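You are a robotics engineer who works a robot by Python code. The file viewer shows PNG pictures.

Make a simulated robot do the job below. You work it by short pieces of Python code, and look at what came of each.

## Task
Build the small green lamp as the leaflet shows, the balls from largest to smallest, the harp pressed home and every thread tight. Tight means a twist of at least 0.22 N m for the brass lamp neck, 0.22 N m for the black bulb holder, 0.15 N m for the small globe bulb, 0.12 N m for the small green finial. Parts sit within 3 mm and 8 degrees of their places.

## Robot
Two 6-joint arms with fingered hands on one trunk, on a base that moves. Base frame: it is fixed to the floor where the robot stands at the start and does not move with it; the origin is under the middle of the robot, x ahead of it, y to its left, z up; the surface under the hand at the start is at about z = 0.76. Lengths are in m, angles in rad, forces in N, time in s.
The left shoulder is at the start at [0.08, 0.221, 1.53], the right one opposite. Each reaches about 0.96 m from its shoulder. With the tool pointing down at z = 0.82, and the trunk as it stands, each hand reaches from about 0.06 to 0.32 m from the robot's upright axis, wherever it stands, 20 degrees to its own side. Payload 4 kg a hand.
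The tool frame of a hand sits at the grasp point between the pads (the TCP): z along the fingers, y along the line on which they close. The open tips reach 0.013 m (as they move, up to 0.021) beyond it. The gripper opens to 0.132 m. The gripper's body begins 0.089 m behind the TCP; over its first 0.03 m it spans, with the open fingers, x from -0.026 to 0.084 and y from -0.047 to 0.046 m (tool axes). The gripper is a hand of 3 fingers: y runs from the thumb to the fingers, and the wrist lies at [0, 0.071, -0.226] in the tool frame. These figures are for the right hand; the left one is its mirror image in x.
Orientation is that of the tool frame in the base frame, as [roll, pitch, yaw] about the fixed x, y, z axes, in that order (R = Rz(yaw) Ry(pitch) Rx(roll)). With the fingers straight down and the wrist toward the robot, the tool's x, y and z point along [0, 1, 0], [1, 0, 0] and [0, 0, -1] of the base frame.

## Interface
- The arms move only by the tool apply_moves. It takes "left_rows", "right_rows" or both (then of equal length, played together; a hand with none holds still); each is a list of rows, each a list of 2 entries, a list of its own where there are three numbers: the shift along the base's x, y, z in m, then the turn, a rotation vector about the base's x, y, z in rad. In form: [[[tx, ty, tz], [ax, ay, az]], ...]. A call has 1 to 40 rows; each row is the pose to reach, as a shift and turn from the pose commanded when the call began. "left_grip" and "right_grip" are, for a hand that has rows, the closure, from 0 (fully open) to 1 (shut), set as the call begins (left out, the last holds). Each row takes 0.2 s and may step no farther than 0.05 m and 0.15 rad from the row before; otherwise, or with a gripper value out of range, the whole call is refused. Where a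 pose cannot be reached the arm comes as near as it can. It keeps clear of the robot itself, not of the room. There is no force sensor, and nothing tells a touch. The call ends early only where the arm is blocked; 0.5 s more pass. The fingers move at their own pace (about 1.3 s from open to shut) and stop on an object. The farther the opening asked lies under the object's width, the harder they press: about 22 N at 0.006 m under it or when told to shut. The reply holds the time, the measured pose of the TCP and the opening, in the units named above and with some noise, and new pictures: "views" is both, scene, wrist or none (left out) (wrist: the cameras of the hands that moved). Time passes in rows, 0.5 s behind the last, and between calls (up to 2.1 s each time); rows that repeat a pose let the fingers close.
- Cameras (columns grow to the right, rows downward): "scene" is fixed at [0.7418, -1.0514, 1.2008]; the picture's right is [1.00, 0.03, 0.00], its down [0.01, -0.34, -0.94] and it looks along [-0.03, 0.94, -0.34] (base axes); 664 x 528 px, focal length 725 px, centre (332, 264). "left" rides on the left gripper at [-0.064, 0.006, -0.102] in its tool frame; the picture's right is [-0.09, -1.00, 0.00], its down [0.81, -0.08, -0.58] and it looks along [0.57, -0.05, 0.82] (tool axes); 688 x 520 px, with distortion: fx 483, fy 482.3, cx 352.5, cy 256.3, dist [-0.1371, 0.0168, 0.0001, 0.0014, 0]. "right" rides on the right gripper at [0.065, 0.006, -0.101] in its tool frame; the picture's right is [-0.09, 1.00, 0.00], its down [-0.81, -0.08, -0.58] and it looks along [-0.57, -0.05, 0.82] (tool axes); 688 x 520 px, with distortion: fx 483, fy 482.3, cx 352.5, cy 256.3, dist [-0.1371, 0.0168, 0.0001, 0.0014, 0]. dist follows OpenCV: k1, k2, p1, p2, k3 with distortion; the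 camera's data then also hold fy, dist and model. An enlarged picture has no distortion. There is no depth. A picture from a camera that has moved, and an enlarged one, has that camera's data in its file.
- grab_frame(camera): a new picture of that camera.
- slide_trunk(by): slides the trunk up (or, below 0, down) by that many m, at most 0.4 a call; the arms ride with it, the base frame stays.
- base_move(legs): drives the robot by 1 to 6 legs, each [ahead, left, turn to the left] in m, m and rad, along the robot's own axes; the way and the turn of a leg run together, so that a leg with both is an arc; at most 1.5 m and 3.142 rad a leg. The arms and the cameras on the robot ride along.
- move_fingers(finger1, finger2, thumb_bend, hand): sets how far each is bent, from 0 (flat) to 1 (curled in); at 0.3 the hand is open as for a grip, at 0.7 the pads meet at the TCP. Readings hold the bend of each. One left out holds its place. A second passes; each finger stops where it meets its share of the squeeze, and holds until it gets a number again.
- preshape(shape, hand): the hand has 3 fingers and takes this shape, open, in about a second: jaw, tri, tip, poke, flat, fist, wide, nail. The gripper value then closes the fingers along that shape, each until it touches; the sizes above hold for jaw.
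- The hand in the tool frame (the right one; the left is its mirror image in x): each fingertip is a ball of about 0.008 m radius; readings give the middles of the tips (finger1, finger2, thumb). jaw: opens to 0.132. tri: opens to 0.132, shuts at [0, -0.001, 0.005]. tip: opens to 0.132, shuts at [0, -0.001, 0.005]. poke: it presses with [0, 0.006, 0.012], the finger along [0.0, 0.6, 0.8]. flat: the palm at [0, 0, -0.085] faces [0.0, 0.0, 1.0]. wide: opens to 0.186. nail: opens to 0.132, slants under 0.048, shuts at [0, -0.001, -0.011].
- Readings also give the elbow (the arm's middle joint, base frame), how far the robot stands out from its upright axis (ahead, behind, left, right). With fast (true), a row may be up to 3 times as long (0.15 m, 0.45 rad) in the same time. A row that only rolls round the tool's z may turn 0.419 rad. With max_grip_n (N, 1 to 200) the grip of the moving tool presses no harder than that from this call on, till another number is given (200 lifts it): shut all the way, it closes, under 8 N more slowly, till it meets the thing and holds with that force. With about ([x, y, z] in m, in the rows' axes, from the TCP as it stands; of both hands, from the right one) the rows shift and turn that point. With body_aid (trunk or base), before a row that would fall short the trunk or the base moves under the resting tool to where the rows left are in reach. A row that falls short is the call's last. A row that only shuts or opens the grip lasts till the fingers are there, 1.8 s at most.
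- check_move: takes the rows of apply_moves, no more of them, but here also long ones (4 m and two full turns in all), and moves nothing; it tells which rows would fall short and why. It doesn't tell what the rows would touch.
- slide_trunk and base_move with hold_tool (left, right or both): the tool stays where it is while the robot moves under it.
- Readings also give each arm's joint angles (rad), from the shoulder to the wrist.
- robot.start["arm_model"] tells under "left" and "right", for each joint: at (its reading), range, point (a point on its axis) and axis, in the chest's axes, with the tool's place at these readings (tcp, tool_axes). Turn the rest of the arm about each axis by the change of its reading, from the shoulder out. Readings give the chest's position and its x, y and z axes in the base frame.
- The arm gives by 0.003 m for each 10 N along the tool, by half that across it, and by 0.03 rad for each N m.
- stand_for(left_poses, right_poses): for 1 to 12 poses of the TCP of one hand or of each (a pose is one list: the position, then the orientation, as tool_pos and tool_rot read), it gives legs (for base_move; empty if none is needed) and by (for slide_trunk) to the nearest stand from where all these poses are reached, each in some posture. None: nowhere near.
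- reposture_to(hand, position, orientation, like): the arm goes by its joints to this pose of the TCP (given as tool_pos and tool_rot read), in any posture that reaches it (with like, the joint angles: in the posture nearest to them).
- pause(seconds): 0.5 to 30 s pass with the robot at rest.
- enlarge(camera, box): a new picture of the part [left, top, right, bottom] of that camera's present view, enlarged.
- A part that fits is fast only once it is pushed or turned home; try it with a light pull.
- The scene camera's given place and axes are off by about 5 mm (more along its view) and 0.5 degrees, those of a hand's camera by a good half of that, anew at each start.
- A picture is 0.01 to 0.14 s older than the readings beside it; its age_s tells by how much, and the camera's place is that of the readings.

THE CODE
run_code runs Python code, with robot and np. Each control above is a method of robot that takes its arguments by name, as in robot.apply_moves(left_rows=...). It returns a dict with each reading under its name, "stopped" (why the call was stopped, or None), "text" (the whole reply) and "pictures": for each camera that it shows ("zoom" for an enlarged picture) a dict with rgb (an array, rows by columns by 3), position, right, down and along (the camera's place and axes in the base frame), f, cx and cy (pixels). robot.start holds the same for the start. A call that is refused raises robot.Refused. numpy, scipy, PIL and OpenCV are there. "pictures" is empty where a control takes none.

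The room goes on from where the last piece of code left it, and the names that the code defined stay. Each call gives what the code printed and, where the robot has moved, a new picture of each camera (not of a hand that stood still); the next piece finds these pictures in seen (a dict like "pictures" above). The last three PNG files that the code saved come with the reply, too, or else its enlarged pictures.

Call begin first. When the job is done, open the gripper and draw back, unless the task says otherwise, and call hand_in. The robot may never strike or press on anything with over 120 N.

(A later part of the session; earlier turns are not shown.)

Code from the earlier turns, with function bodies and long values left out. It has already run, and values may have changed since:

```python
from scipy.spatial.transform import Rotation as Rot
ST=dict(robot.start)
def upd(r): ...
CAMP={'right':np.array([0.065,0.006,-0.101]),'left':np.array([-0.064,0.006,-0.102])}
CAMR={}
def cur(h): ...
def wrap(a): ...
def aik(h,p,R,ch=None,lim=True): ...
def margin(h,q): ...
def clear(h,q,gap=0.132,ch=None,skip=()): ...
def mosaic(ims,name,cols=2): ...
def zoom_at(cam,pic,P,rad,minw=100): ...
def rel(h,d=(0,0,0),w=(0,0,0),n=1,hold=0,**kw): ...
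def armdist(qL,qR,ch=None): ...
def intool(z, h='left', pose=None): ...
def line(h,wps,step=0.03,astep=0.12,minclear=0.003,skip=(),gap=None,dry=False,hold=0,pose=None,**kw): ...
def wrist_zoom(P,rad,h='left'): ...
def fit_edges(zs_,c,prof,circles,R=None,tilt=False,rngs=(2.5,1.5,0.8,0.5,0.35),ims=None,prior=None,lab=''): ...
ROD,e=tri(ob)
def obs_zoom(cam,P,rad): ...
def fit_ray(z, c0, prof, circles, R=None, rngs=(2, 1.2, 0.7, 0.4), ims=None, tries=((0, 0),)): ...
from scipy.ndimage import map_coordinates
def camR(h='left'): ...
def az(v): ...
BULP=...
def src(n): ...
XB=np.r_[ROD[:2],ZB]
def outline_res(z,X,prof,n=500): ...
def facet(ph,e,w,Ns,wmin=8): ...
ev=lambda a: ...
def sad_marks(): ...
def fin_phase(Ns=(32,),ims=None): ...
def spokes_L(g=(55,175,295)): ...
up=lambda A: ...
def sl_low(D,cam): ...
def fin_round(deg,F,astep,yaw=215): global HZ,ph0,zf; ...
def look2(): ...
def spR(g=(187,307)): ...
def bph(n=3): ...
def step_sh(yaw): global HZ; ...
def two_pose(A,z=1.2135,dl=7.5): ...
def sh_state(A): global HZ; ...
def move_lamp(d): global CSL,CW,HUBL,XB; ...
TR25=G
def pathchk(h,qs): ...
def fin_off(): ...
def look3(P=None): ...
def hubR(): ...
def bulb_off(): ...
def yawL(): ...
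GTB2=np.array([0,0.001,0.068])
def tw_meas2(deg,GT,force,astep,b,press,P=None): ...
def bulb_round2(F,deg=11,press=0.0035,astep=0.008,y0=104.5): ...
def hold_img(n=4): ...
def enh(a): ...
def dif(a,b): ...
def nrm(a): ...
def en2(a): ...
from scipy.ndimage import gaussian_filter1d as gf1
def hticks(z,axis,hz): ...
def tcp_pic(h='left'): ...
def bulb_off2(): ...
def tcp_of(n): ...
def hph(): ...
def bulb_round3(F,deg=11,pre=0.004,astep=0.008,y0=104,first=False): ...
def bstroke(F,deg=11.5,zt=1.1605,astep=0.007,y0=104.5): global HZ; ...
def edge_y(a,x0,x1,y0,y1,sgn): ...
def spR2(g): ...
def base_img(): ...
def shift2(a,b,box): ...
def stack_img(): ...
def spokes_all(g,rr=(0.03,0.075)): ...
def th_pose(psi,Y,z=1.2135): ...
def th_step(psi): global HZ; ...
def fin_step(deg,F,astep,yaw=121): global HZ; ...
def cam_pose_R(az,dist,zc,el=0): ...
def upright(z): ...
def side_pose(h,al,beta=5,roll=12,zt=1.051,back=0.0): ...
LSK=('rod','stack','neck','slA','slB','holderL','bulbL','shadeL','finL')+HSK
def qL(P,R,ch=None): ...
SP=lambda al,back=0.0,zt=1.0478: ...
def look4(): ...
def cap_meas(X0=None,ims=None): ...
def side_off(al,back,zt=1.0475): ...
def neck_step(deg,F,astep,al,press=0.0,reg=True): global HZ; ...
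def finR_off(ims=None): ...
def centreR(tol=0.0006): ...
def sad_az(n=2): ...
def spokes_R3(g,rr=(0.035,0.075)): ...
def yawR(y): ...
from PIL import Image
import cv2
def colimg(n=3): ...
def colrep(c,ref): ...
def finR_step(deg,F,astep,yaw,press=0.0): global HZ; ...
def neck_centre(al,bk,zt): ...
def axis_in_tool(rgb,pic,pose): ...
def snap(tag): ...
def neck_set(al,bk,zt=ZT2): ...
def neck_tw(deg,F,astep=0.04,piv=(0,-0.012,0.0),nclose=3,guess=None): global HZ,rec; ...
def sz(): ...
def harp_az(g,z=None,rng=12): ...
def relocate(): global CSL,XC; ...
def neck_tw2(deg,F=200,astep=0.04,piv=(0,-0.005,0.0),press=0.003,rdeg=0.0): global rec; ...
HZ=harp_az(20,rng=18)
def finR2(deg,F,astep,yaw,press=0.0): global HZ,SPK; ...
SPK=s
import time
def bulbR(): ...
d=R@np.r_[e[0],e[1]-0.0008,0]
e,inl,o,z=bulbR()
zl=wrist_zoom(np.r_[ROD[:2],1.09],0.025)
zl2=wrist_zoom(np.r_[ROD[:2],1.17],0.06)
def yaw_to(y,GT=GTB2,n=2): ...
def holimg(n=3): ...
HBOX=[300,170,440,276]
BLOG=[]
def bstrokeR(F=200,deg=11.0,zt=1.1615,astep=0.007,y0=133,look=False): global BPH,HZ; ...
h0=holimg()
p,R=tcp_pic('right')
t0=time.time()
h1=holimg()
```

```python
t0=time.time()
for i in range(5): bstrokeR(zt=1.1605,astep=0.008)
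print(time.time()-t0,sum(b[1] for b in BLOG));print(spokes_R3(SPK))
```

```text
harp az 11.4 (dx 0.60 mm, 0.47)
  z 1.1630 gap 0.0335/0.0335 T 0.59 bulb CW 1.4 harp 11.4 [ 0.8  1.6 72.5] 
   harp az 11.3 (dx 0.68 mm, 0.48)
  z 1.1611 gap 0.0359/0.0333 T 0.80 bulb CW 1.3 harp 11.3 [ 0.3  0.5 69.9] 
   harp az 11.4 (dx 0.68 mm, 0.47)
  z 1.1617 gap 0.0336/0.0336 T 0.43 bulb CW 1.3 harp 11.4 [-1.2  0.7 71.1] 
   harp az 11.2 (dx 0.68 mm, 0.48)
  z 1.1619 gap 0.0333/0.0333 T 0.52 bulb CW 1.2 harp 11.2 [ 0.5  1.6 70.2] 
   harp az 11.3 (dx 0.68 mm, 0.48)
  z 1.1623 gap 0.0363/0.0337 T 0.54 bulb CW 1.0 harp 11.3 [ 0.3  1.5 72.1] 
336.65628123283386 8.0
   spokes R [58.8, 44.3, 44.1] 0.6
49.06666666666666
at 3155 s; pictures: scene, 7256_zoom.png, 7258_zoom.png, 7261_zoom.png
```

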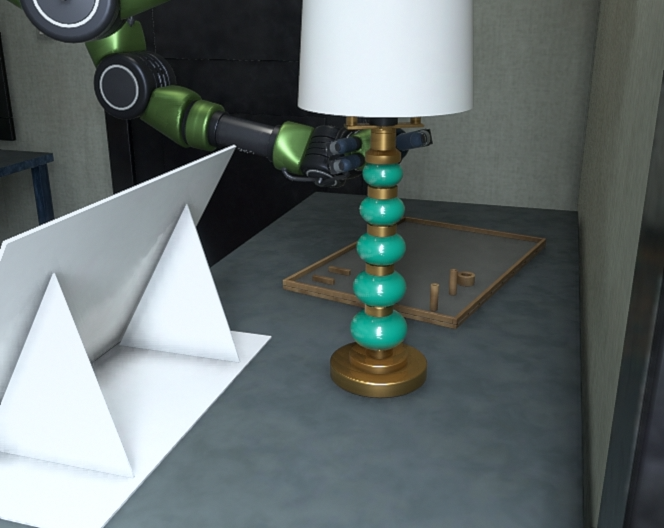

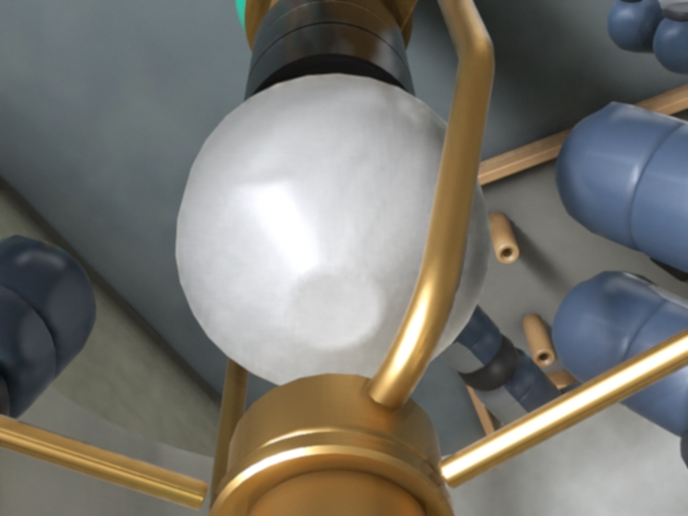

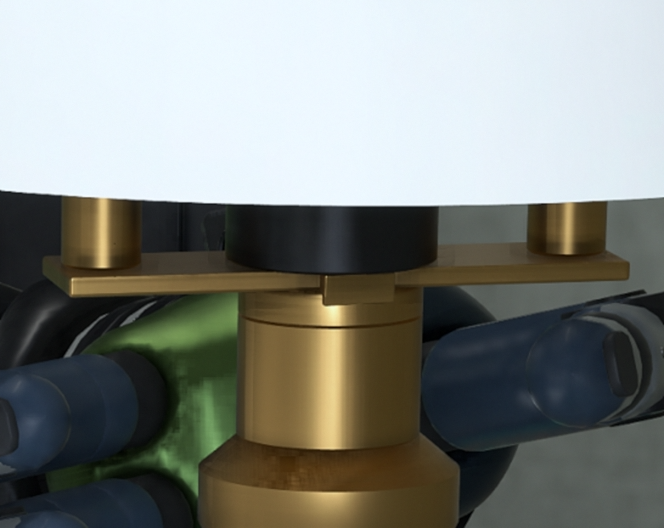

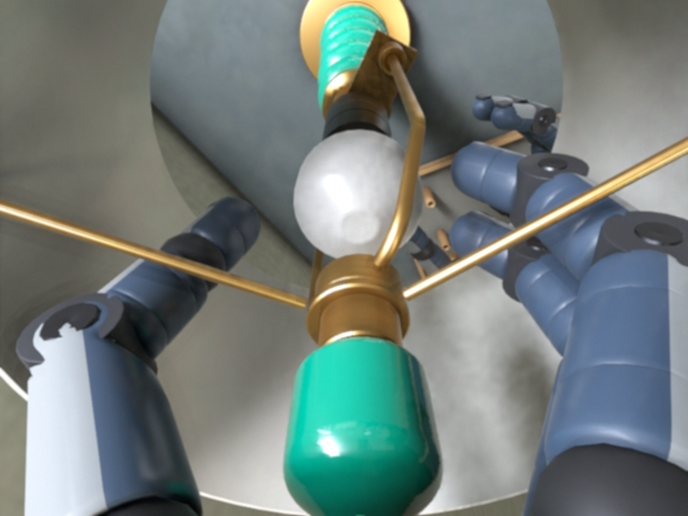

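```python
def bslow(F=200,deg=11.0,zt=1.1605,parts=3,nrow=36,y0=133,pre=3.0):
    global HZ
    h='right'
    for k in range(3):
        e,inl,o,z=bulbR();p,R=tcp_pic(h);d=R@np.r_[e[0],e[1]-0.0008,0]
        assert np.linalg.norm(d)<0.004 and inl[0]>0.55,(e,inl)
        if np.linalg.norm(d)<0.0008: break
        rel(h,d*0.8,n=1,hold=1)
    a=o[2];rel(h,[0,0,zt-p[2]],n=3,hold=1)
    p,R1=cur(h);ab=(R1@GTB2).tolist();gs=[];A=None
    upd(robot.apply_moves(right_rows=[[[0,0,0],[0,0,0]]]*3,right_grip=1.0,max_grip_n=F))
    for j in range(parts):
        g=ST['right_finger_gap'];tp=np.array(ST['right_fingertips']);gs.append(g)
        if g<0.030 or abs(tp[0,1]-tp[1,1])>0.008: print('  stop early',g,tp[:,1]);break
        ang=list(np.linspace(0,(deg-pre)/parts,nrow+1)[1:])
        if j==0: ang=list(np.linspace(0,pre,5)[1:])+[pre+x for x in ang]
        r=upd(robot.apply_moves(right_rows=[[[0,0,0],[0,0,-np.radians(x)]] for x in ang],about=ab,views='wrist'));assert not r['stopped']
        z=r['pictures'][h];A=np.array([z['right'],z['down'],z['along']]).T
    gs.append(ST['right_finger_gap']);tips=(np.array(ST['right_fingertips'])[:,1]*1000).round(1).tolist()
    upd(robot.move_fingers(hand=h,finger1=0.52,finger2=0.52,thumb_bend=0.52));upd(robot.pause(seconds=0.5));B,_=camR(h)
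    T=-Rot.from_matrix(B@A.T).as_rotvec()[2]/0.03 if A is not None else np.nan
    p,R=tcp_pic(h);rel(h,[0,0,1.1715-p[2]],n=2);yaw_to(y0)
    e,inl,o,z=bulbR();t=(a-o[2]+2)%11.25-2;hz=harp_az(HZ,rng=4);BLOG.append((round(T,2),round(t,1),round(hz,1),o[2]))
    print('  gaps',gs,'T %.2f bulb CW %.1f harp %.1f total %.1f'%(T,t,hz,sum(b[1] for b in BLOG)),(e*1000).round(1),tips)
    assert abs(hz-HZ)<2.5,'harp turned'
    return t
HB={'neck':(170,5,430,45),'rib':(185,60,345,112),'bottom':(150,85,420,130),'groove1':(170,195,490,275),'groove2':(190,320,500,400)}
def holrep(h1,ref):
    o={k:shift2(ref,h1,b) for k,b in HB.items()};print('  holder px',{k:v.tolist() for k,v in o.items()});return o
hA=holimg(4);holrep(hA,h0)
t0=time.time();bslow();print(time.time()-t0)
hB=holimg(4);holrep(hB,hA)
```

```text
holder px {'neck': [1.4, 0.9], 'rib': [2.73, 1.06], 'bottom': [2.47, 1.11], 'groove1': [1.05, 0.92], 'groove2': [1.09, 1.01]}
   harp az 10.9 (dx 0.60 mm, 0.48)
  gaps [0.0323, 0.0333, 0.0334, 0.0335] T 0.51 bulb CW 3.7 harp 10.9 total 11.7 [ 0.   0.4 71.7] [21.2, 25.9, -23.7]
131.88977456092834
  holder px {'neck': [-1.79, 1.84], 'rib': [-1.05, 1.8], 'bottom': [-1.08, 1.77], 'groove1': [-1.72, 1.6], 'groove2': [-1.67, 1.47]}
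at 3184 s; pictures: scene, 7290_zoom.png, 7291_zoom.png, 7292_zoom.png
```

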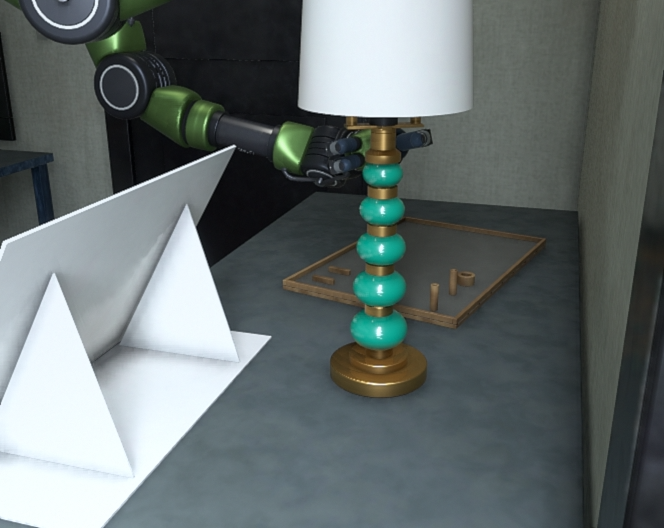

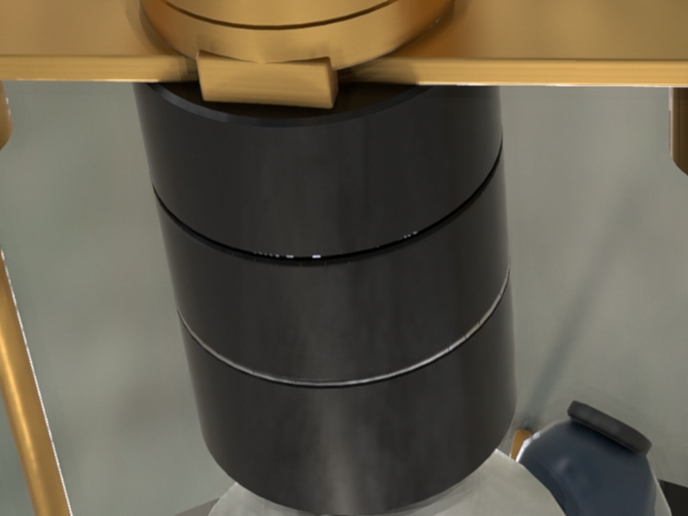

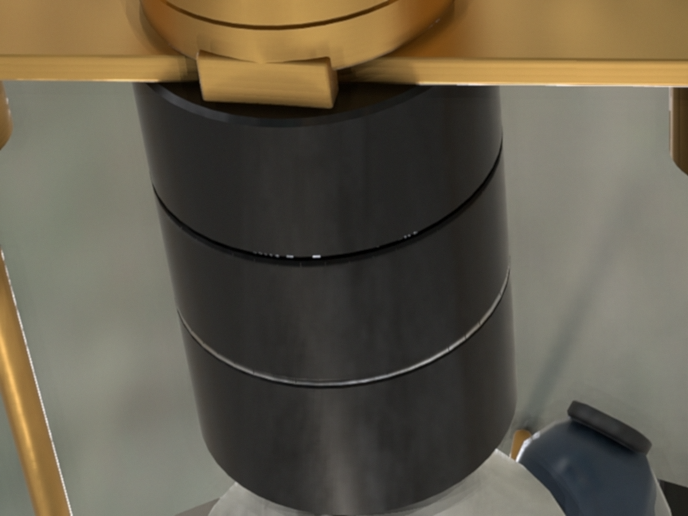

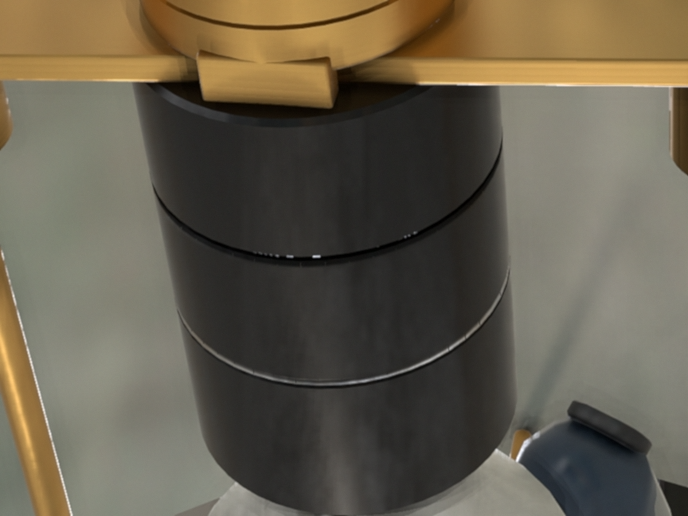

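```python
for i in range(4):
    bslow();HZ=BLOG[-1][2]
hB=holimg(4); holrep(hB,h0)
Image.fromarray(np.clip(hB*1.6,0,255).astype(np.uint8)).save('/tmp/a.png')
```

```text
harp az 10.6 (dx 0.68 mm, 0.48)
  gaps [0.0329, 0.0329, 0.0329, 0.0334] T 0.50 bulb CW 3.0 harp 10.6 total 14.7 [ 0.2  0.8 71.4] [19.6, 25.1, -24.8]
   harp az 10.4 (dx 0.83 mm, 0.47)
  gaps [0.0337, 0.0328, 0.0327, 0.0328] T 0.41 bulb CW 5.5 harp 10.4 total 20.2 [-0.6  1.4 71.3] [20.5, 25.1, -23.9]
   harp az 10.2 (dx 0.83 mm, 0.48)
  gaps [0.0331, 0.033, 0.033, 0.0334] T 0.45 bulb CW 3.2 harp 10.2 total 23.4 [ 0.4  0.6 70.6] [20.8, 25.3, -24.4]
   harp az 10.0 (dx 0.76 mm, 0.48)
  gaps [0.0342, 0.0331, 0.0332, 0.0332] T 0.33 bulb CW 1.9 harp 10.0 total 25.3 [ 0.3 -0.  71.1] [22.1, 24.4, -24.3]
  holder px {'neck': [3.75, 3.14], 'rib': [7.64, 3.53], 'bottom': [6.87, 3.16], 'groove1': [2.5, 3.28], 'groove2': [2.42, 3.47]}
at 3299 s; pictures: scene, a.png
```

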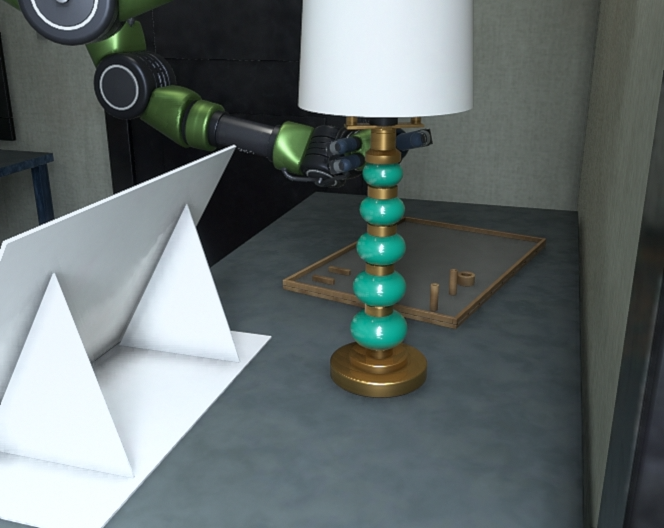

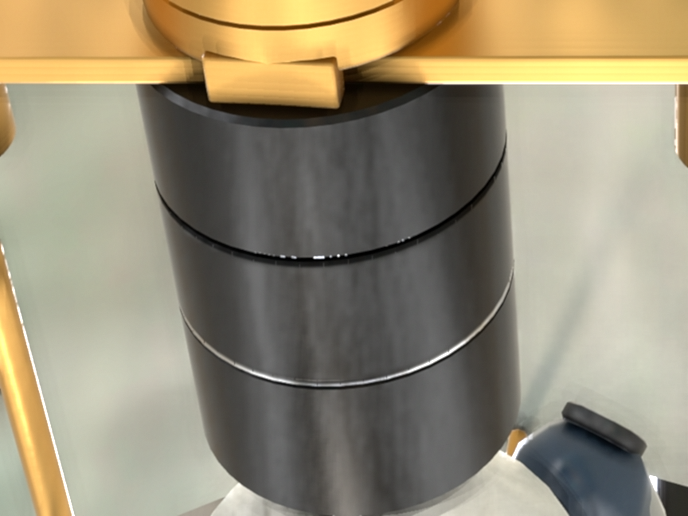

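```python
def ticks(im):
    a=cv2.GaussianBlur(im.mean(2),(0,0),0.7);xs=np.arange(225,420);ys=np.arange(225,285)
    sub=cv2.GaussianBlur(a,(0,0),2.0)[ys[0]:ys[-1]+1][:,xs];yc=ys[0]+sub.argmin(0);c=np.polyfit(xs,yc,2)
    for it in range(3):
        ok=np.abs(np.polyval(c,xs)-yc)<2.5;c=np.polyfit(xs[ok],yc[ok],2)
    t=np.arange(-12,13,1.0);S=map_coordinates(a,[np.polyval(c,xs)[None]+t[:,None],np.tile(xs,(len(t),1))],order=1)
    S=S-gf1(S,4,axis=1);return S
rows=[np.clip(128+ticks(h)*25,0,255) for h in (h0,h1,hA,hB)]
im=np.vstack([np.vstack([r,np.zeros((2,r.shape[1]))]) for r in rows]).astype(np.uint8)
Image.fromarray(cv2.resize(im,None,fx=6,fy=6,interpolation=cv2.INTER_CUBIC)).save('/tmp/a.png')
def hp(im):
    a=np.log(im.mean(2)+5);a=cv2.GaussianBlur(a,(0,0),1.5)-cv2.GaussianBlur(a,(0,0),12);return np.clip(128+a*900,0,255).astype(np.uint8)[...,None].repeat(3,2)
mosaic([hp(x)[90:500,140:530] for x in (h0,hA,hB)],'/tmp/b.png',3)
```

```text
at 3299 s; pictures: a.png, b.png
```

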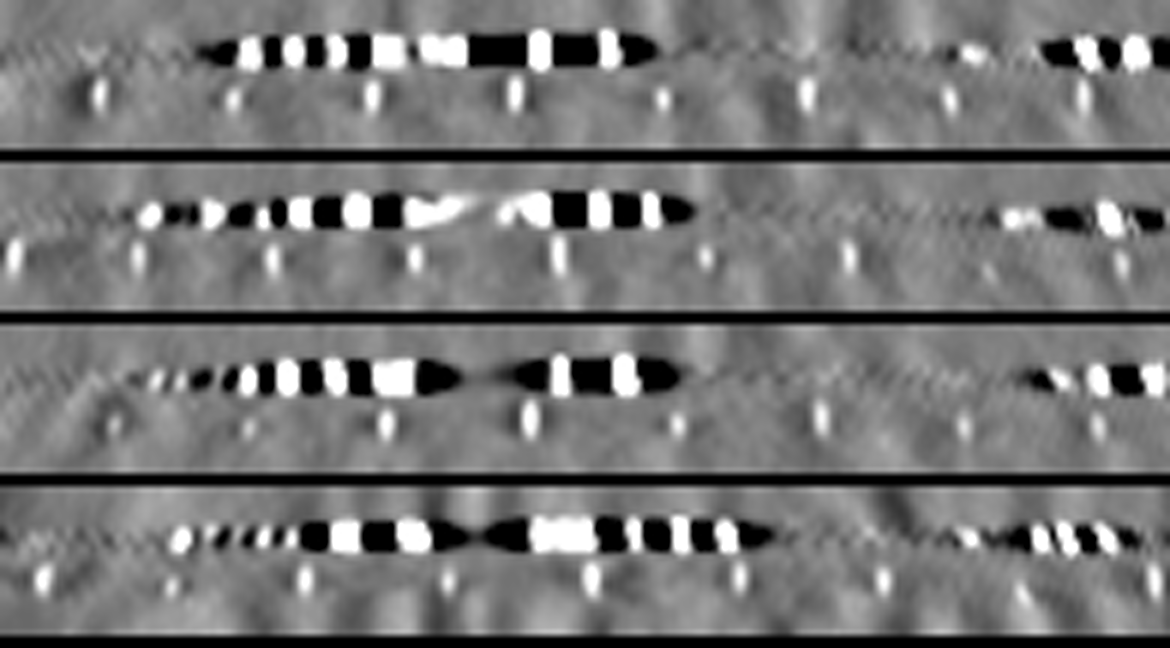

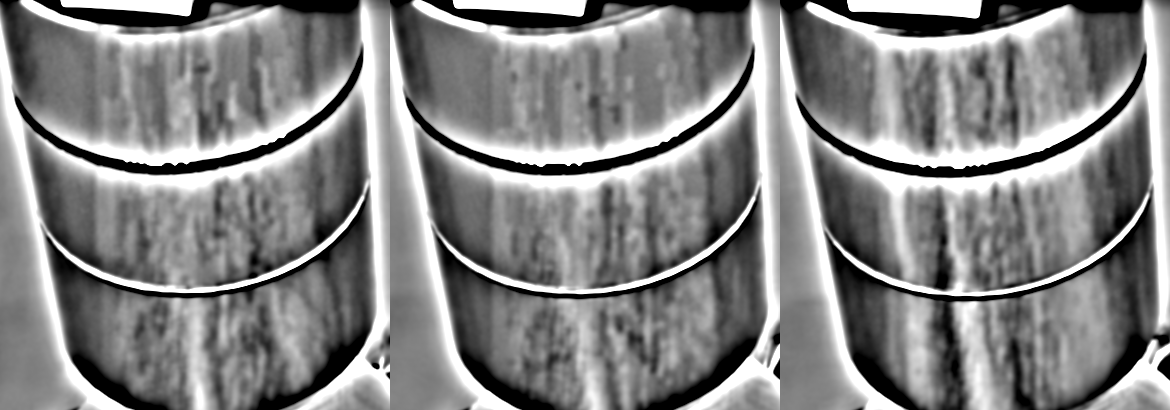

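```python
def bloop(n,**kw):
    global HZ
    t0=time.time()
    for i in range(n):
        t=bslow(y0=HZ+121.7,**kw);HZ=BLOG[-1][2]
        if len(BLOG)>2 and abs(BLOG[-1][1])<0.6 and abs(BLOG[-2][1])<0.6: print('no more creep');break
    hB=holimg(3);holrep(hB,h0);print(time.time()-t0,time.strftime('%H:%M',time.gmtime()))
    Image.fromarray(np.clip(hB*1.6,0,255).astype(np.uint8)).save('/tmp/a.png')
yaw_to(HZ+121.7)
bloop(6,parts=2,nrow=35,pre=4.0,zt=1.160)
```

```text
harp az 9.6 (dx 0.68 mm, 0.47)
  gaps [0.0337, 0.0336, 0.0334] T 0.56 bulb CW 3.4 harp 9.6 total 28.7 [-0.4  1.5 71.6] [21.2, 26.6, -24.0]
   harp az 9.9 (dx 0.68 mm, 0.47)
  gaps [0.0344, 0.034, 0.0335] T 0.41 bulb CW 2.3 harp 9.9 total 31.0 [-0.3  1.2 71.3] [21.1, 26.0, -24.0]
   harp az 9.5 (dx 0.68 mm, 0.47)
  gaps [0.0334, 0.0341, 0.033] T 0.66 bulb CW 1.7 harp 9.5 total 32.7 [-0.7 -0.1 71.3] [21.2, 25.4, -23.6]
   harp az 9.2 (dx 0.68 mm, 0.47)
  gaps [0.0323, 0.0327, 0.0331] T 0.43 bulb CW 3.2 harp 9.2 total 35.9 [ 0.4  1.5 70. ] [21.9, 24.0, -24.9]
   harp az 9.4 (dx 0.76 mm, 0.47)
  gaps [0.033, 0.0326, 0.0326] T 0.55 bulb CW 3.3 harp 9.4 total 39.2 [-0.1  0.7 72.1] [21.1, 25.0, -23.7]
   harp az 8.9 (dx 0.68 mm, 0.47)
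  gaps [0.0368, 0.0334, 0.0334] T 0.71 bulb CW 2.6 harp 8.9 total 41.8 [-0.3  1.3 70.2] [23.0, 25.1, -25.1]
  holder px {'neck': [1.76, 8.24], 'rib': [8.49, 8.77], 'bottom': [6.83, 8.95], 'groove1': [0.91, 8.28], 'groove2': [1.02, 8.32]}
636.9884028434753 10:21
at 3428 s; pictures: scene, a.png
```

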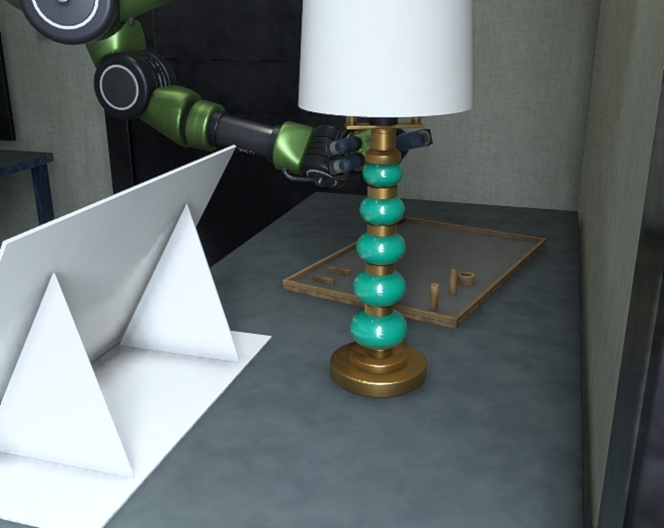

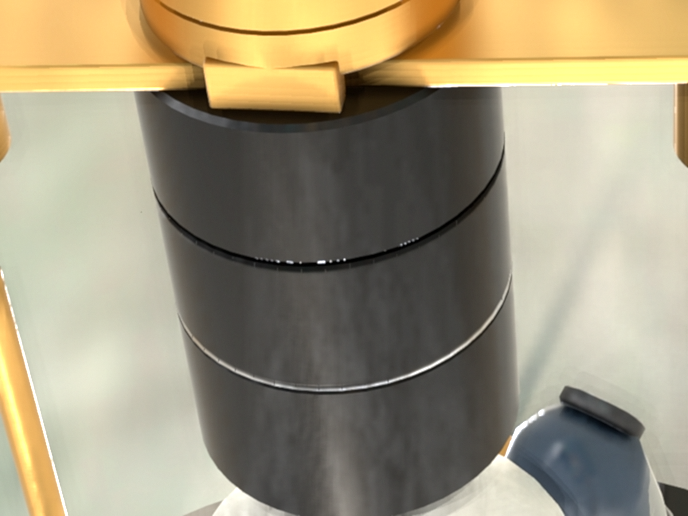

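```python
def tickphase(im):
    S=ticks(im);v=S[16:23].mean(0);xs=np.arange(225,420);best=None
    # groove is a circle of about 183 px radius seen from the side
    xc=XCG;ang=np.degrees(np.arcsin((xs-xc)/183.0));ps=np.arange(0,7.5,0.02)
    sc=[np.interp(p_+7.5*np.arange(-5,5),ang,v,left=0,right=0).sum() for p_ in ps];return float(ps[np.argmax(sc)]),round(float(max(sc)),1)
XCG=312.0
def holstate():
    im=holimg(3);o={k:shift2(h0,im,HB[k]) for k in('rib','groove2')};global XCG
    XCG=312.0+o['groove2'][0];ph,sc=tickphase(im);rib=(o['rib'][0]-o['groove2'][0])/2.65
    print('  ticks %.2f (%.1f) rib %.2f -> holder vs neck %.2f'%(ph,sc,rib,(ph-rib)%7.5));return (ph-rib)%7.5
def bhold(deg,secs,zt=1.160):
    h='right'
    for k in range(3):
        e,inl,o,z=bulbR();p,R=tcp_pic(h);d=R@np.r_[e[0],e[1]-0.0008,0]
        assert np.linalg.norm(d)<0.004 and inl[0]>0.55,(e,inl)
        if np.linalg.norm(d)<0.0008: break
        rel(h,d*0.8,n=1,hold=1)
    s0=holstate();rel(h,[0,0,zt-p[2]],n=3,hold=1);p,R1=cur(h);ab=(R1@GTB2).tolist()
    upd(robot.apply_moves(right_rows=[[[0,0,0],[0,0,0]]]*3,right_grip=1.0,max_grip_n=200));assert ST['right_finger_gap']>0.03
    n=max(2,int(deg));upd(robot.apply_moves(right_rows=[[[0,0,0],[0,0,-np.radians(deg)*i/n]] for i in range(1,n+1)],about=ab));As=[camR(h)[0]]
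    for s in secs:
        upd(robot.pause(seconds=s));As.append(camR(h)[0]);print('  gap',ST['right_finger_gap'],end=' ')
        if ST['right_finger_gap']<0.03: break
    upd(robot.move_fingers(hand=h,finger1=0.52,finger2=0.52,thumb_bend=0.52));upd(robot.pause(seconds=0.5));B,_=camR(h)
    print('T',[round(-Rot.from_matrix(B@A.T).as_rotvec()[2]/0.03,2) for A in As])
    p,R=tcp_pic(h);rel(h,[0,0,1.1715-p[2]],n=2);yaw_to(HZ+121.7)
    s1=holstate();print('  holder CW %.2f'%((s1-s0+1.5)%7.5-1.5))
bhold(4,[10,10,10])
bhold(11,[0.5])
bhold(11,[5,5,10])
```

```text
ticks 3.74 (8.8) rib 2.83 -> holder vs neck 0.91
  gap 0.0322   gap 0.0322   gap 0.0319 T [np.float64(0.15), np.float64(0.15), np.float64(0.14), np.float64(0.12)]
  ticks 4.10 (7.2) rib 2.95 -> holder vs neck 1.15
  holder CW 0.23
  ticks 3.96 (11.6) rib 2.95 -> holder vs neck 1.01
  gap 0.0335 T [np.float64(0.59), np.float64(0.51)]
  ticks 4.88 (6.8) rib 3.42 -> holder vs neck 1.46
  holder CW 0.44
  ticks 5.00 (8.0) rib 3.28 -> holder vs neck 1.72
  gap 0.0336   gap 0.0331   gap 0.0331 T [np.float64(0.57), np.float64(0.41), np.float64(0.37), np.float64(0.27)]
  ticks 6.58 (4.3) rib 7.92 -> holder vs neck 6.16
  holder CW 4.44
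at 3503 s; pictures: scene, 7618_zoom.png, 7619_zoom.png, 7620_zoom.png
```

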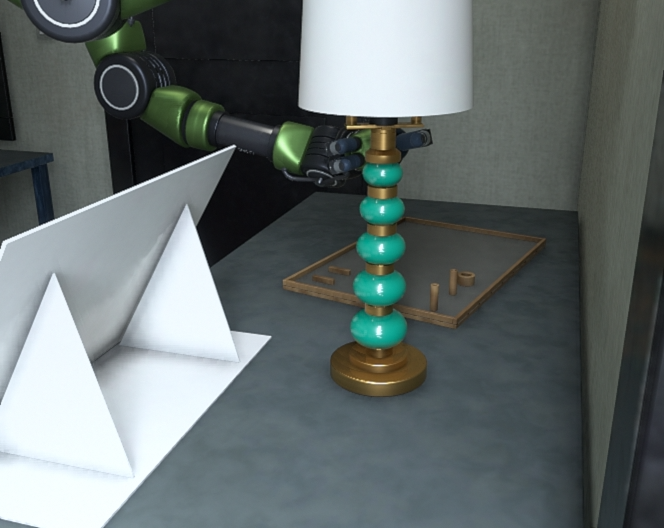

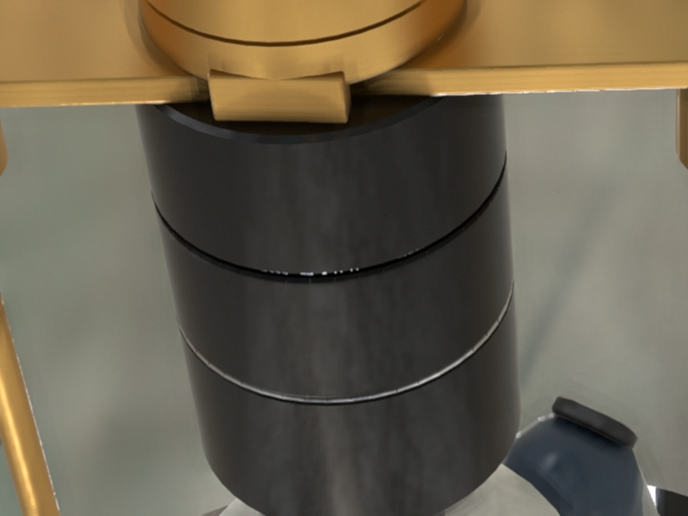

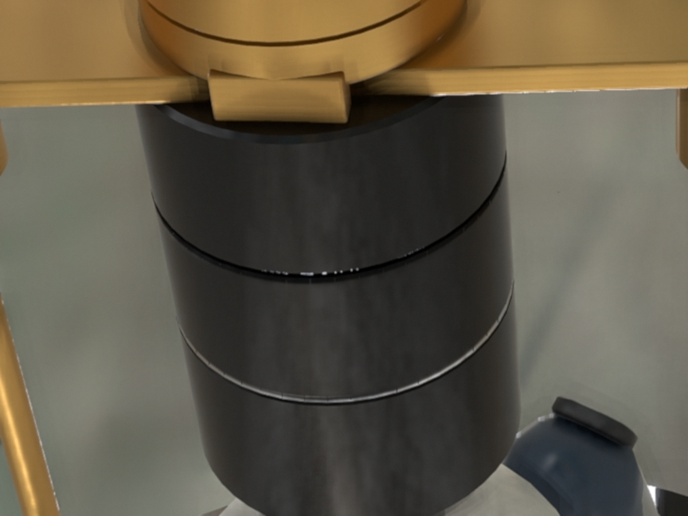

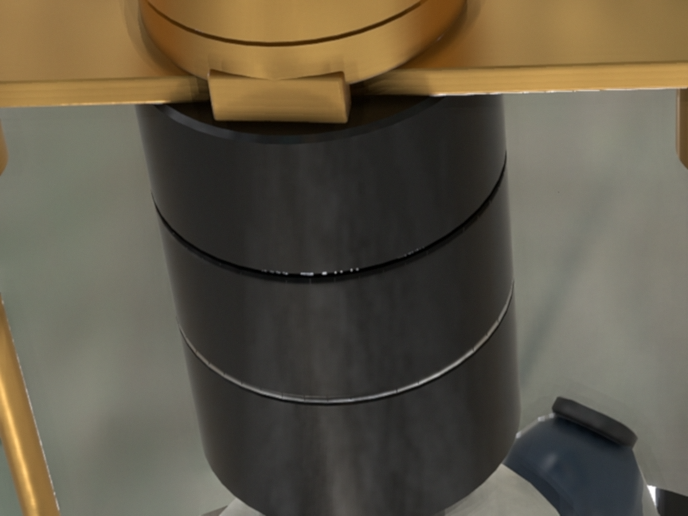

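```python
for k in ('NECKP','NECKT','RIB','ZSD','ZHT','ZN','ZH','STUDP','HOLB','HOLT','HOLC','NST','ZSL','zf','FING'):
    print(k,globals().get(k))
HZ=harp_az(HZ,rng=8);e,inl,o,z=bulbR();print((e*1000).round(1),inl,o)
p,R=tcp_pic('right');print('bulb at',p+R@e,XB)
zs=np.mean([obs_zoom('scene',np.r_[ROD[:2],1.066],0.022)['rgb'].astype(np.float32) for i in range(6)],0)
Image.fromarray(cv2.resize(np.clip((zs/255)**0.7*255,0,255).astype(np.uint8),None,fx=2,fy=2,interpolation=cv2.INTER_CUBIC)[200:850]).save('/tmp/a.png')
```

```text
NECKP [(0.0135, 0), (0.014, 0.0005), (0.014, 0.0232), (0.0134, 0.024)]
NECKT [(0.0135, -0.0384), (0.014, -0.0379), (0.014, -0.0152), (0.0134, -0.0144)]
RIB 123.8
ZSD 1.0685035574087376
ZHT 1.1165035574087376
ZN 1.0415035574087377
ZH 1.0655035574087377
STUDP [(0.0047, -0.0105), (0.0047, -0.003), (0.0039, 0.0)]
HOLB [(0.0156, 0), (0.0159, 0.0003), (0.0159, 0.028)]
HOLT [(0.0159, -0.03), (0.0159, -0.0004), (0.0155, 0)]
HOLC [(0.0156, 0.048), (0.00875, 0.048)]
NST [ 0.7703 -0.234   1.0799]
ZSL 1.0831035574087375
zf 1.21053
FING [(np.float64(0.012190068044412946), np.float64(0.01584156179958452)), (np.float64(0.012690068044412946), np.float64(0.01704156179958452)), (np.float64(0.012690068044412946), np.float64(0.03384150605707345)), (np.float64(0.011790068044412946), np.float64(0.03634150605707345)), (np.float64(0.0052979102222420835), np.float64(0.0413230680577414)), (0.002, np.float64(0.042770684831841224))]
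   harp az 8.0 (dx 0.68 mm, 0.47)
[-0.9  1.9 71.6] [0.73] (32, 0.27, -0.84)
bulb at [ 0.7697 -0.2331  1.0983] [ 0.7704 -0.2345  1.099 ]
at 3503 s; pictures: a.png
```

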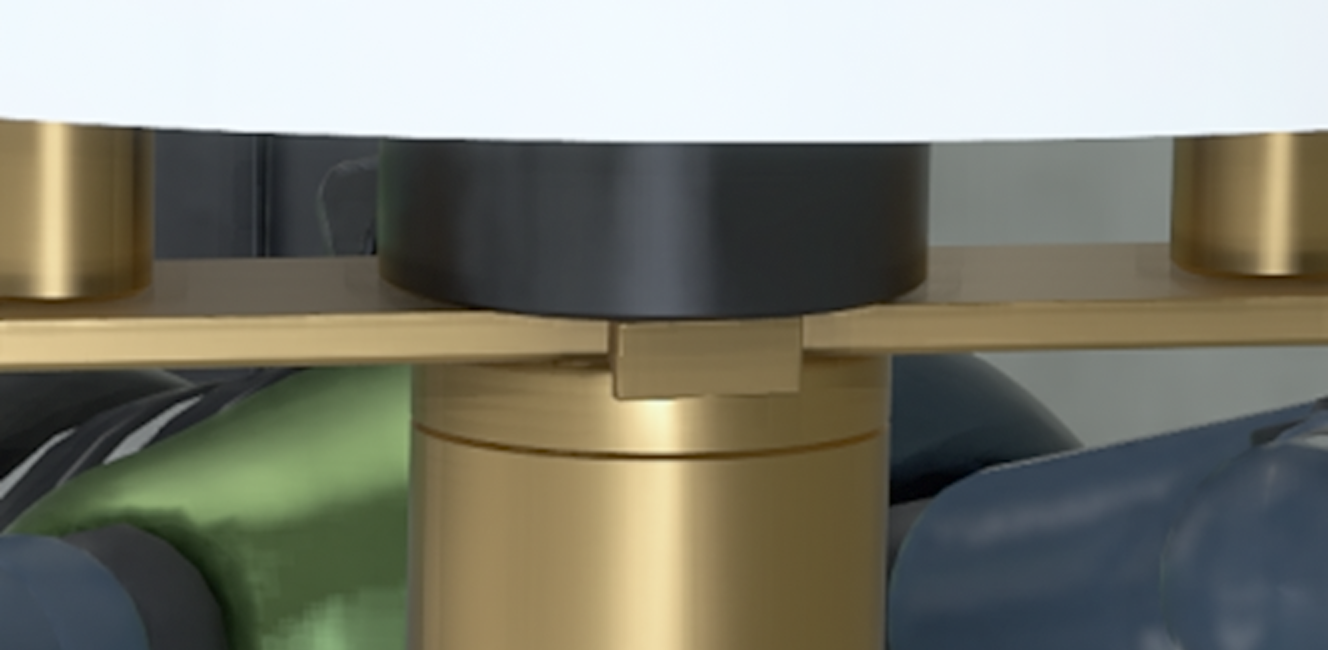

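```python
def level_pose(al,dist,zc,pitch=-15,roll=0):
    _,R=side_pose('left',al,beta=pitch,roll=roll);cam=np.r_[ROD[:2],zc]+dist*ev(al);return cam-R@CAMP['left'],R
for al_ in (98,92,85):
    for pt in(-12,-18):
        P,R=level_pose(al_,0.235,1.0657,pt);s=aik('left',P,R);print(al_,pt,P.round(3),[(q.round(2).tolist(),round(margin('left',q),2),clear('left',q,0.08)) for q in s])
print(ST['left_joint angles'])
line('left',[SP(92,0.14,1.044),level_pose(92,0.25,1.02,0,6),level_pose(92,0.235,1.0657,-12)],step=0.02,skip=('rod','stack','neck'),dry=True)
```

```text
98 -12 [ 0.759 -0.112  1.107] [([0.05, 0.13, 0.0, 1.83, 0.77, -0.73, -2.41], np.float64(0.59), (0.019, 'shadeL')), ([0.05, 0.13, 0.0, 1.83, -2.37, 0.73, 0.73], np.float64(0.49), (0.019, 'shadeL'))]
98 -18 [ 0.76  -0.116  1.095] [([0.03, 0.15, 0.0, 1.84, 0.64, -0.79, -2.37], np.float64(0.63), (0.015, 'shadeL')), ([0.03, 0.15, 0.0, 1.84, -2.5, 0.79, 0.77], np.float64(0.36), (0.015, 'shadeL'))]
92 -12 [ 0.772 -0.112  1.107] [([0.09, 0.21, 0.0, 1.72, 0.93, -0.81, -2.57], np.float64(0.43), (0.019, 'shadeL')), ([0.09, 0.21, 0.0, 1.72, -2.21, 0.81, 0.57], np.float64(0.65), (0.019, 'shadeL'))]
92 -18 [ 0.772 -0.115  1.095] [([0.07, 0.23, 0.0, 1.74, 0.8, -0.86, -2.53], np.float64(0.47), (0.015, 'shadeL')), ([0.07, 0.23, 0.0, 1.74, -2.34, 0.86, 0.61], np.float64(0.52), (0.015, 'shadeL'))]
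85 -12 [ 0.787 -0.113  1.107] [([0.12, 0.32, 0.0, 1.57, 1.08, -0.91, -2.72], np.float64(0.29), (0.019, 'shadeL')), ([0.12, 0.32, 0.0, 1.57, -2.06, 0.91, 0.42], np.float64(0.8), (0.019, 'shadeL'))]
85 -18 [ 0.786 -0.117  1.095] [([0.1, 0.33, 0.0, 1.59, 0.96, -0.95, -2.69], np.float64(0.31), (0.014, 'shadeL')), ([0.1, 0.33, 0.0, 1.59, -2.18, 0.95, 0.45], np.float64(0.68), (0.014, 'shadeL'))]
[0.005, 0.26, 0.0, 1.131, 2.231, -0.733, 2.459]
Traceback (most recent call last):
  File "code496", line 7, in <module>
    line('left',[SP(92,0.14,1.044),level_pose(92,0.25,1.02,0,6),level_pose(92,0.235,1.0657,-12)],step=0.02,skip=('rod','stack','neck'),dry=True)
    ~~~~^^^^^^^^^^^^^^^^^^^^^^^^^^^^^^^^^^^^^^^^^^^^^^^^^^^^^^^^^^^^^^^^^^^^^^^^^^^^^^^^^^^^^^^^^^^^^^^^^^^^^^^^^^^^^^^^^^^^^^^^^^^^^^^^^^^^^^^^
  File "code40", line 10, in line
    qn=nearest(h,s,q);assert np.abs(qn-q).max()<0.7,('jump',q,qn);q=qn
                             ^^^^^^^^^^^^^^^^^^^^^^
AssertionError: ('jump', array([ 0.1465,  0.1597,  0.    ,  1.4036,  1.8362, -0.7136,  2.8698]), array([ 0.1522,  0.1515,  0.    ,  1.4956, -1.4803,  0.7021, -0.0921]))
at 3503 s; pictures: none, as the robot has not moved
```

```python
q0=np.array(ST['left_joint angles']);cands=[];tgt=np.r_[ROD[:2],1.0657]
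for caz in (92,98,104):
  for dist in (0.21,0.24):
    cam=tgt+dist*ev(caz)
    for roll in range(-90,91,15):
      for pt in (-10,0,10):
        for dy in range(-45,46,15):
            _,R=side_pose('left',caz+dy,beta=pt,roll=roll);P=cam-R@CAMP['left'];v=(R@CAMR['left']).T@(tgt-cam);u=v[:2]/v[2]
            if v[2]<0 or abs(u[0])>0.45 or not(-0.42<u[1]<0.42): continue
            if abs(u[1]+0.04)<0.17 and abs(u[0])>0.15: continue
            for q in aik('left',P,R):
                if q[5]<0 and q[4]>0 and q[6]>0 and margin('left',q)>0.15:
                    c=clear('left',q,0.08)
                    if c[0]>0.02: cands.append((round(float(np.abs(q-q0).sum()),2),caz,dist,roll,pt,dy,u.round(2).tolist(),c,round(armdist(q,ST['right_joint angles']),3),q.round(2).tolist()))
cands.sort(key=lambda c:c[0]);print(len(cands))
for c in cands[:12]: print(c)
```

```text
12
(1.64, 92, 0.24, 45, -10, 15, [-0.1, -0.32], (0.021, 'shadeL'), np.float64(0.086), [0.04, 0.05, 0.0, 1.73, 1.85, -0.52, 2.26])
(1.71, 92, 0.24, 60, 0, 15, [-0.16, -0.42], (0.022, 'shadeL'), np.float64(0.079), [0.05, 0.05, 0.0, 1.6, 2.36, -0.78, 1.65])
(1.99, 98, 0.24, 45, -10, 15, [-0.1, -0.32], (0.021, 'shadeL'), np.float64(0.082), [-0.02, -0.02, 0.0, 1.81, 1.9, -0.36, 2.16])
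(2.1, 92, 0.24, 75, 0, 15, [-0.1, -0.38], (0.022, 'shadeL'), np.float64(0.076), [0.06, 0.08, 0.0, 1.5, 2.39, -1.01, 1.4])
(2.17, 98, 0.24, 60, 0, 15, [-0.16, -0.42], (0.022, 'shadeL'), np.float64(0.076), [-0.01, -0.03, 0.0, 1.68, 2.48, -0.67, 1.47])
(2.32, 98, 0.24, 75, 0, 15, [-0.1, -0.38], (0.022, 'shadeL'), np.float64(0.074), [0.0, -0.0, 0.0, 1.6, 2.46, -0.89, 1.26])
(2.36, 92, 0.24, 90, 0, 15, [-0.03, -0.37], (0.022, 'shadeL'), np.float64(0.08), [0.08, 0.12, 0.0, 1.4, 2.35, -1.23, 1.19])
(2.42, 104, 0.24, 45, -10, 15, [-0.1, -0.32], (0.021, 'shadeL'), np.float64(0.08), [-0.1, -0.09, 0.0, 1.88, 2.12, -0.2, 1.89])
(2.54, 98, 0.24, 90, 0, 15, [-0.03, -0.37], (0.022, 'shadeL'), np.float64(0.079), [0.03, 0.03, 0.0, 1.5, 2.4, -1.11, 1.08])
(2.75, 104, 0.24, 75, 0, 15, [-0.1, -0.38], (0.022, 'shadeL'), np.float64(0.073), [-0.07, -0.07, 0.0, 1.67, 2.59, -0.79, 1.07])
(2.83, 104, 0.24, 90, 0, 15, [-0.03, -0.37], (0.022, 'shadeL'), np.float64(0.079), [-0.04, -0.04, 0.0, 1.58, 2.48, -0.99, 0.93])
(2.95, 104, 0.24, 60, 0, 15, [-0.16, -0.42], (0.022, 'shadeL'), np.float64(0.074), [-0.09, -0.09, 0.0, 1.75, 2.68, -0.57, 1.2])
at 3503 s; pictures: none, as the robot has not moved
```

```python
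def lev(caz,dist,roll,pt,dy,zc=1.0657):
    _,R=side_pose('left',caz+dy,beta=pt,roll=roll);return np.r_[ROD[:2],zc]+dist*ev(caz)-R@CAMP['left'],R
wp=[SP(92,0.15,1.044),lev(94,0.265,30,0,8,1.02),lev(94,0.25,45,-10,15)]
line('left',wp,step=0.02,skip=('rod','stack','neck'),dry=True)
line('left',wp,step=0.02,skip=('rod','stack','neck'),hold=1,minclear=0.004)
z=wrist_zoom(np.r_[ROD[:2],1.066],0.022);print(z['position'],z['f'])
Image.fromarray(cv2.resize(upright(z),None,fx=1.8,fy=1.8,interpolation=cv2.INTER_CUBIC)).save('/tmp/a.png')
```

```text
line 11 clear (-0.004, 'shadeL') margin 0.45 arms 0.093
line 11 clear (-0.004, 'shadeL') margin 0.45 arms 0.093
Traceback (most recent call last):
  File "code498", line 5, in <module>
    line('left',wp,step=0.02,skip=('rod','stack','neck'),hold=1,minclear=0.004)
    ~~~~^^^^^^^^^^^^^^^^^^^^^^^^^^^^^^^^^^^^^^^^^^^^^^^^^^^^^^^^^^^^^^^^^^^^^^^
  File "code40", line 14, in line
    assert cl[0]>=minclear and ad>0.005 and len(rows)+hold<=40
           ^^^^^^^^^^^^^^^^^^^^^^^^^^^^^^^^^^^^^^^^^^^^^^^^^^^
AssertionError
at 3503 s; pictures: none, as the robot has not moved
```

```python
line('left',[SP(91,0.16,1.040)],step=0.02,skip=LSK,hold=1)
wp=[lev(94,0.28,30,0,8,1.02),lev(94,0.25,45,-10,15)]
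line('left',wp,step=0.02,skip=('rod','stack','neck'),hold=1,minclear=0.01)
z=wrist_zoom(np.r_[ROD[:2],1.066],0.022);print(z['position'],z['f'])
Image.fromarray(cv2.resize(upright(z),None,fx=1.8,fy=1.8,interpolation=cv2.INTER_CUBIC)).save('/tmp/a.png')
```

```text
line 5 clear (0.095, 'board') margin 0.45 arms 0.136
line 7 clear (0.03, 'shadeL') margin 0.47 arms 0.094
[0.7503 0.0096 1.0662] 2537.3
at 3507 s; pictures: scene, left, a.png
```

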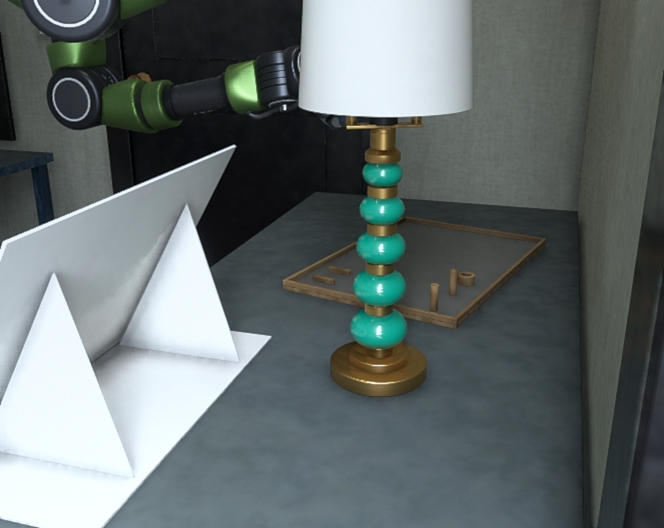

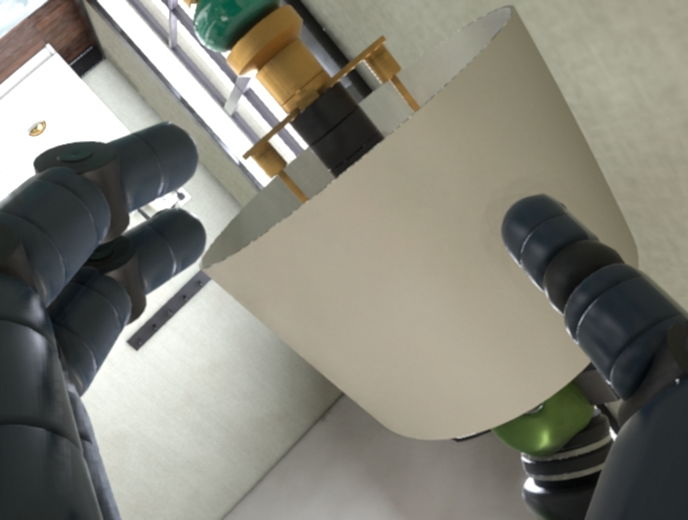

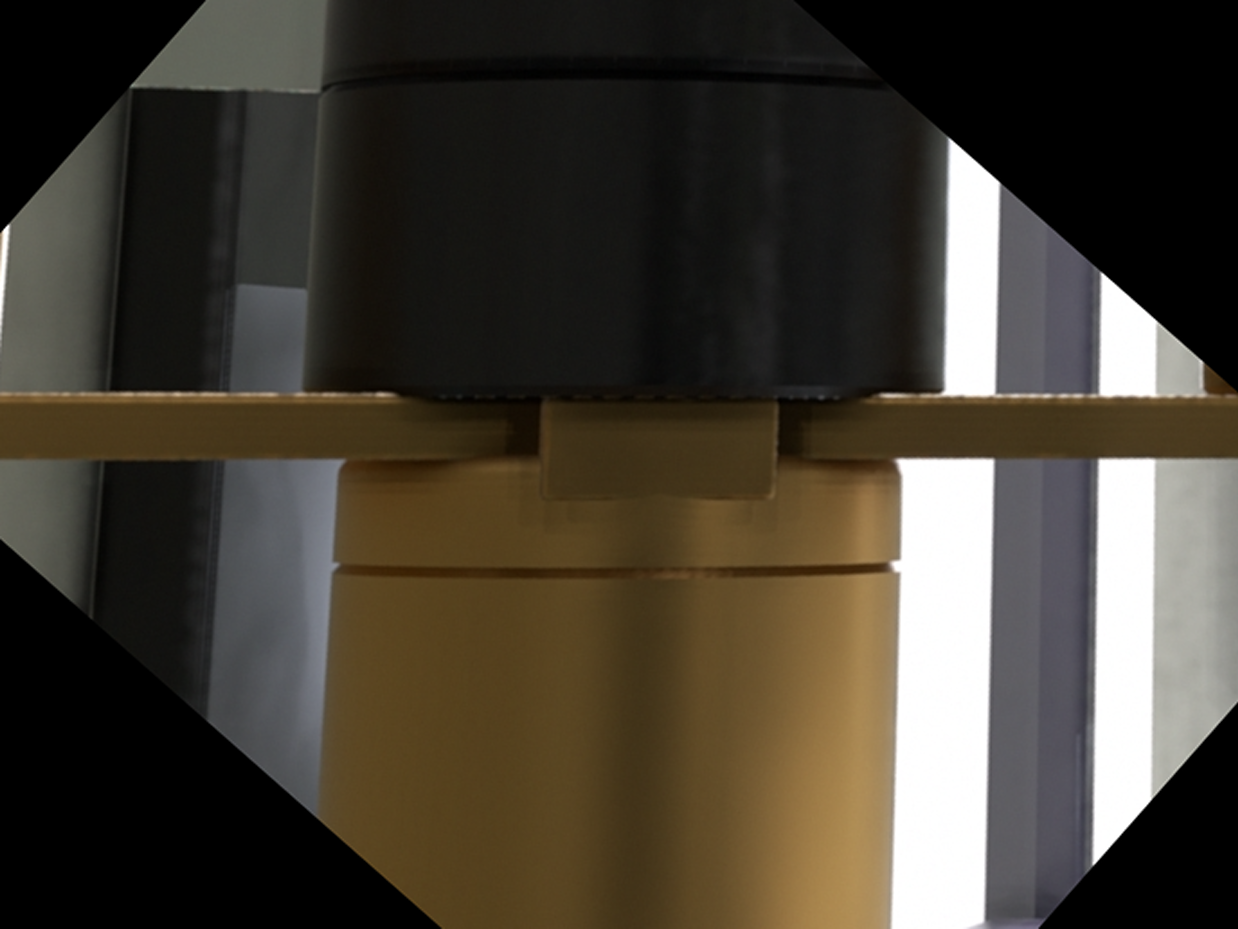

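```python
outs=[]
for zc in (1.0415,1.028):
    line('left',[lev(94,0.25,45,-10,15,zc)],step=0.015,skip=('rod','stack','neck'),hold=1,minclear=0.01)
    z=wrist_zoom(np.r_[ROD[:2],zc],0.026);print(z['position'],z['f'])
    im=upright(z);outs.append(cv2.resize(np.clip((im/255.)**0.75*255,0,255).astype(np.uint8),None,fx=1.8,fy=1.8,interpolation=cv2.INTER_CUBIC)[220:720])
Image.fromarray(np.vstack(outs)).save('/tmp/a.png')
```

```text
line 2 clear (0.03, 'shadeL') margin 0.83 arms 0.099
[0.7516 0.0126 1.046 ] 2141.9
line 2 clear (0.03, 'shadeL') margin 0.83 arms 0.108
[0.749  0.0106 1.0293] 2152.4
at 3509 s; pictures: scene, left, a.png
```

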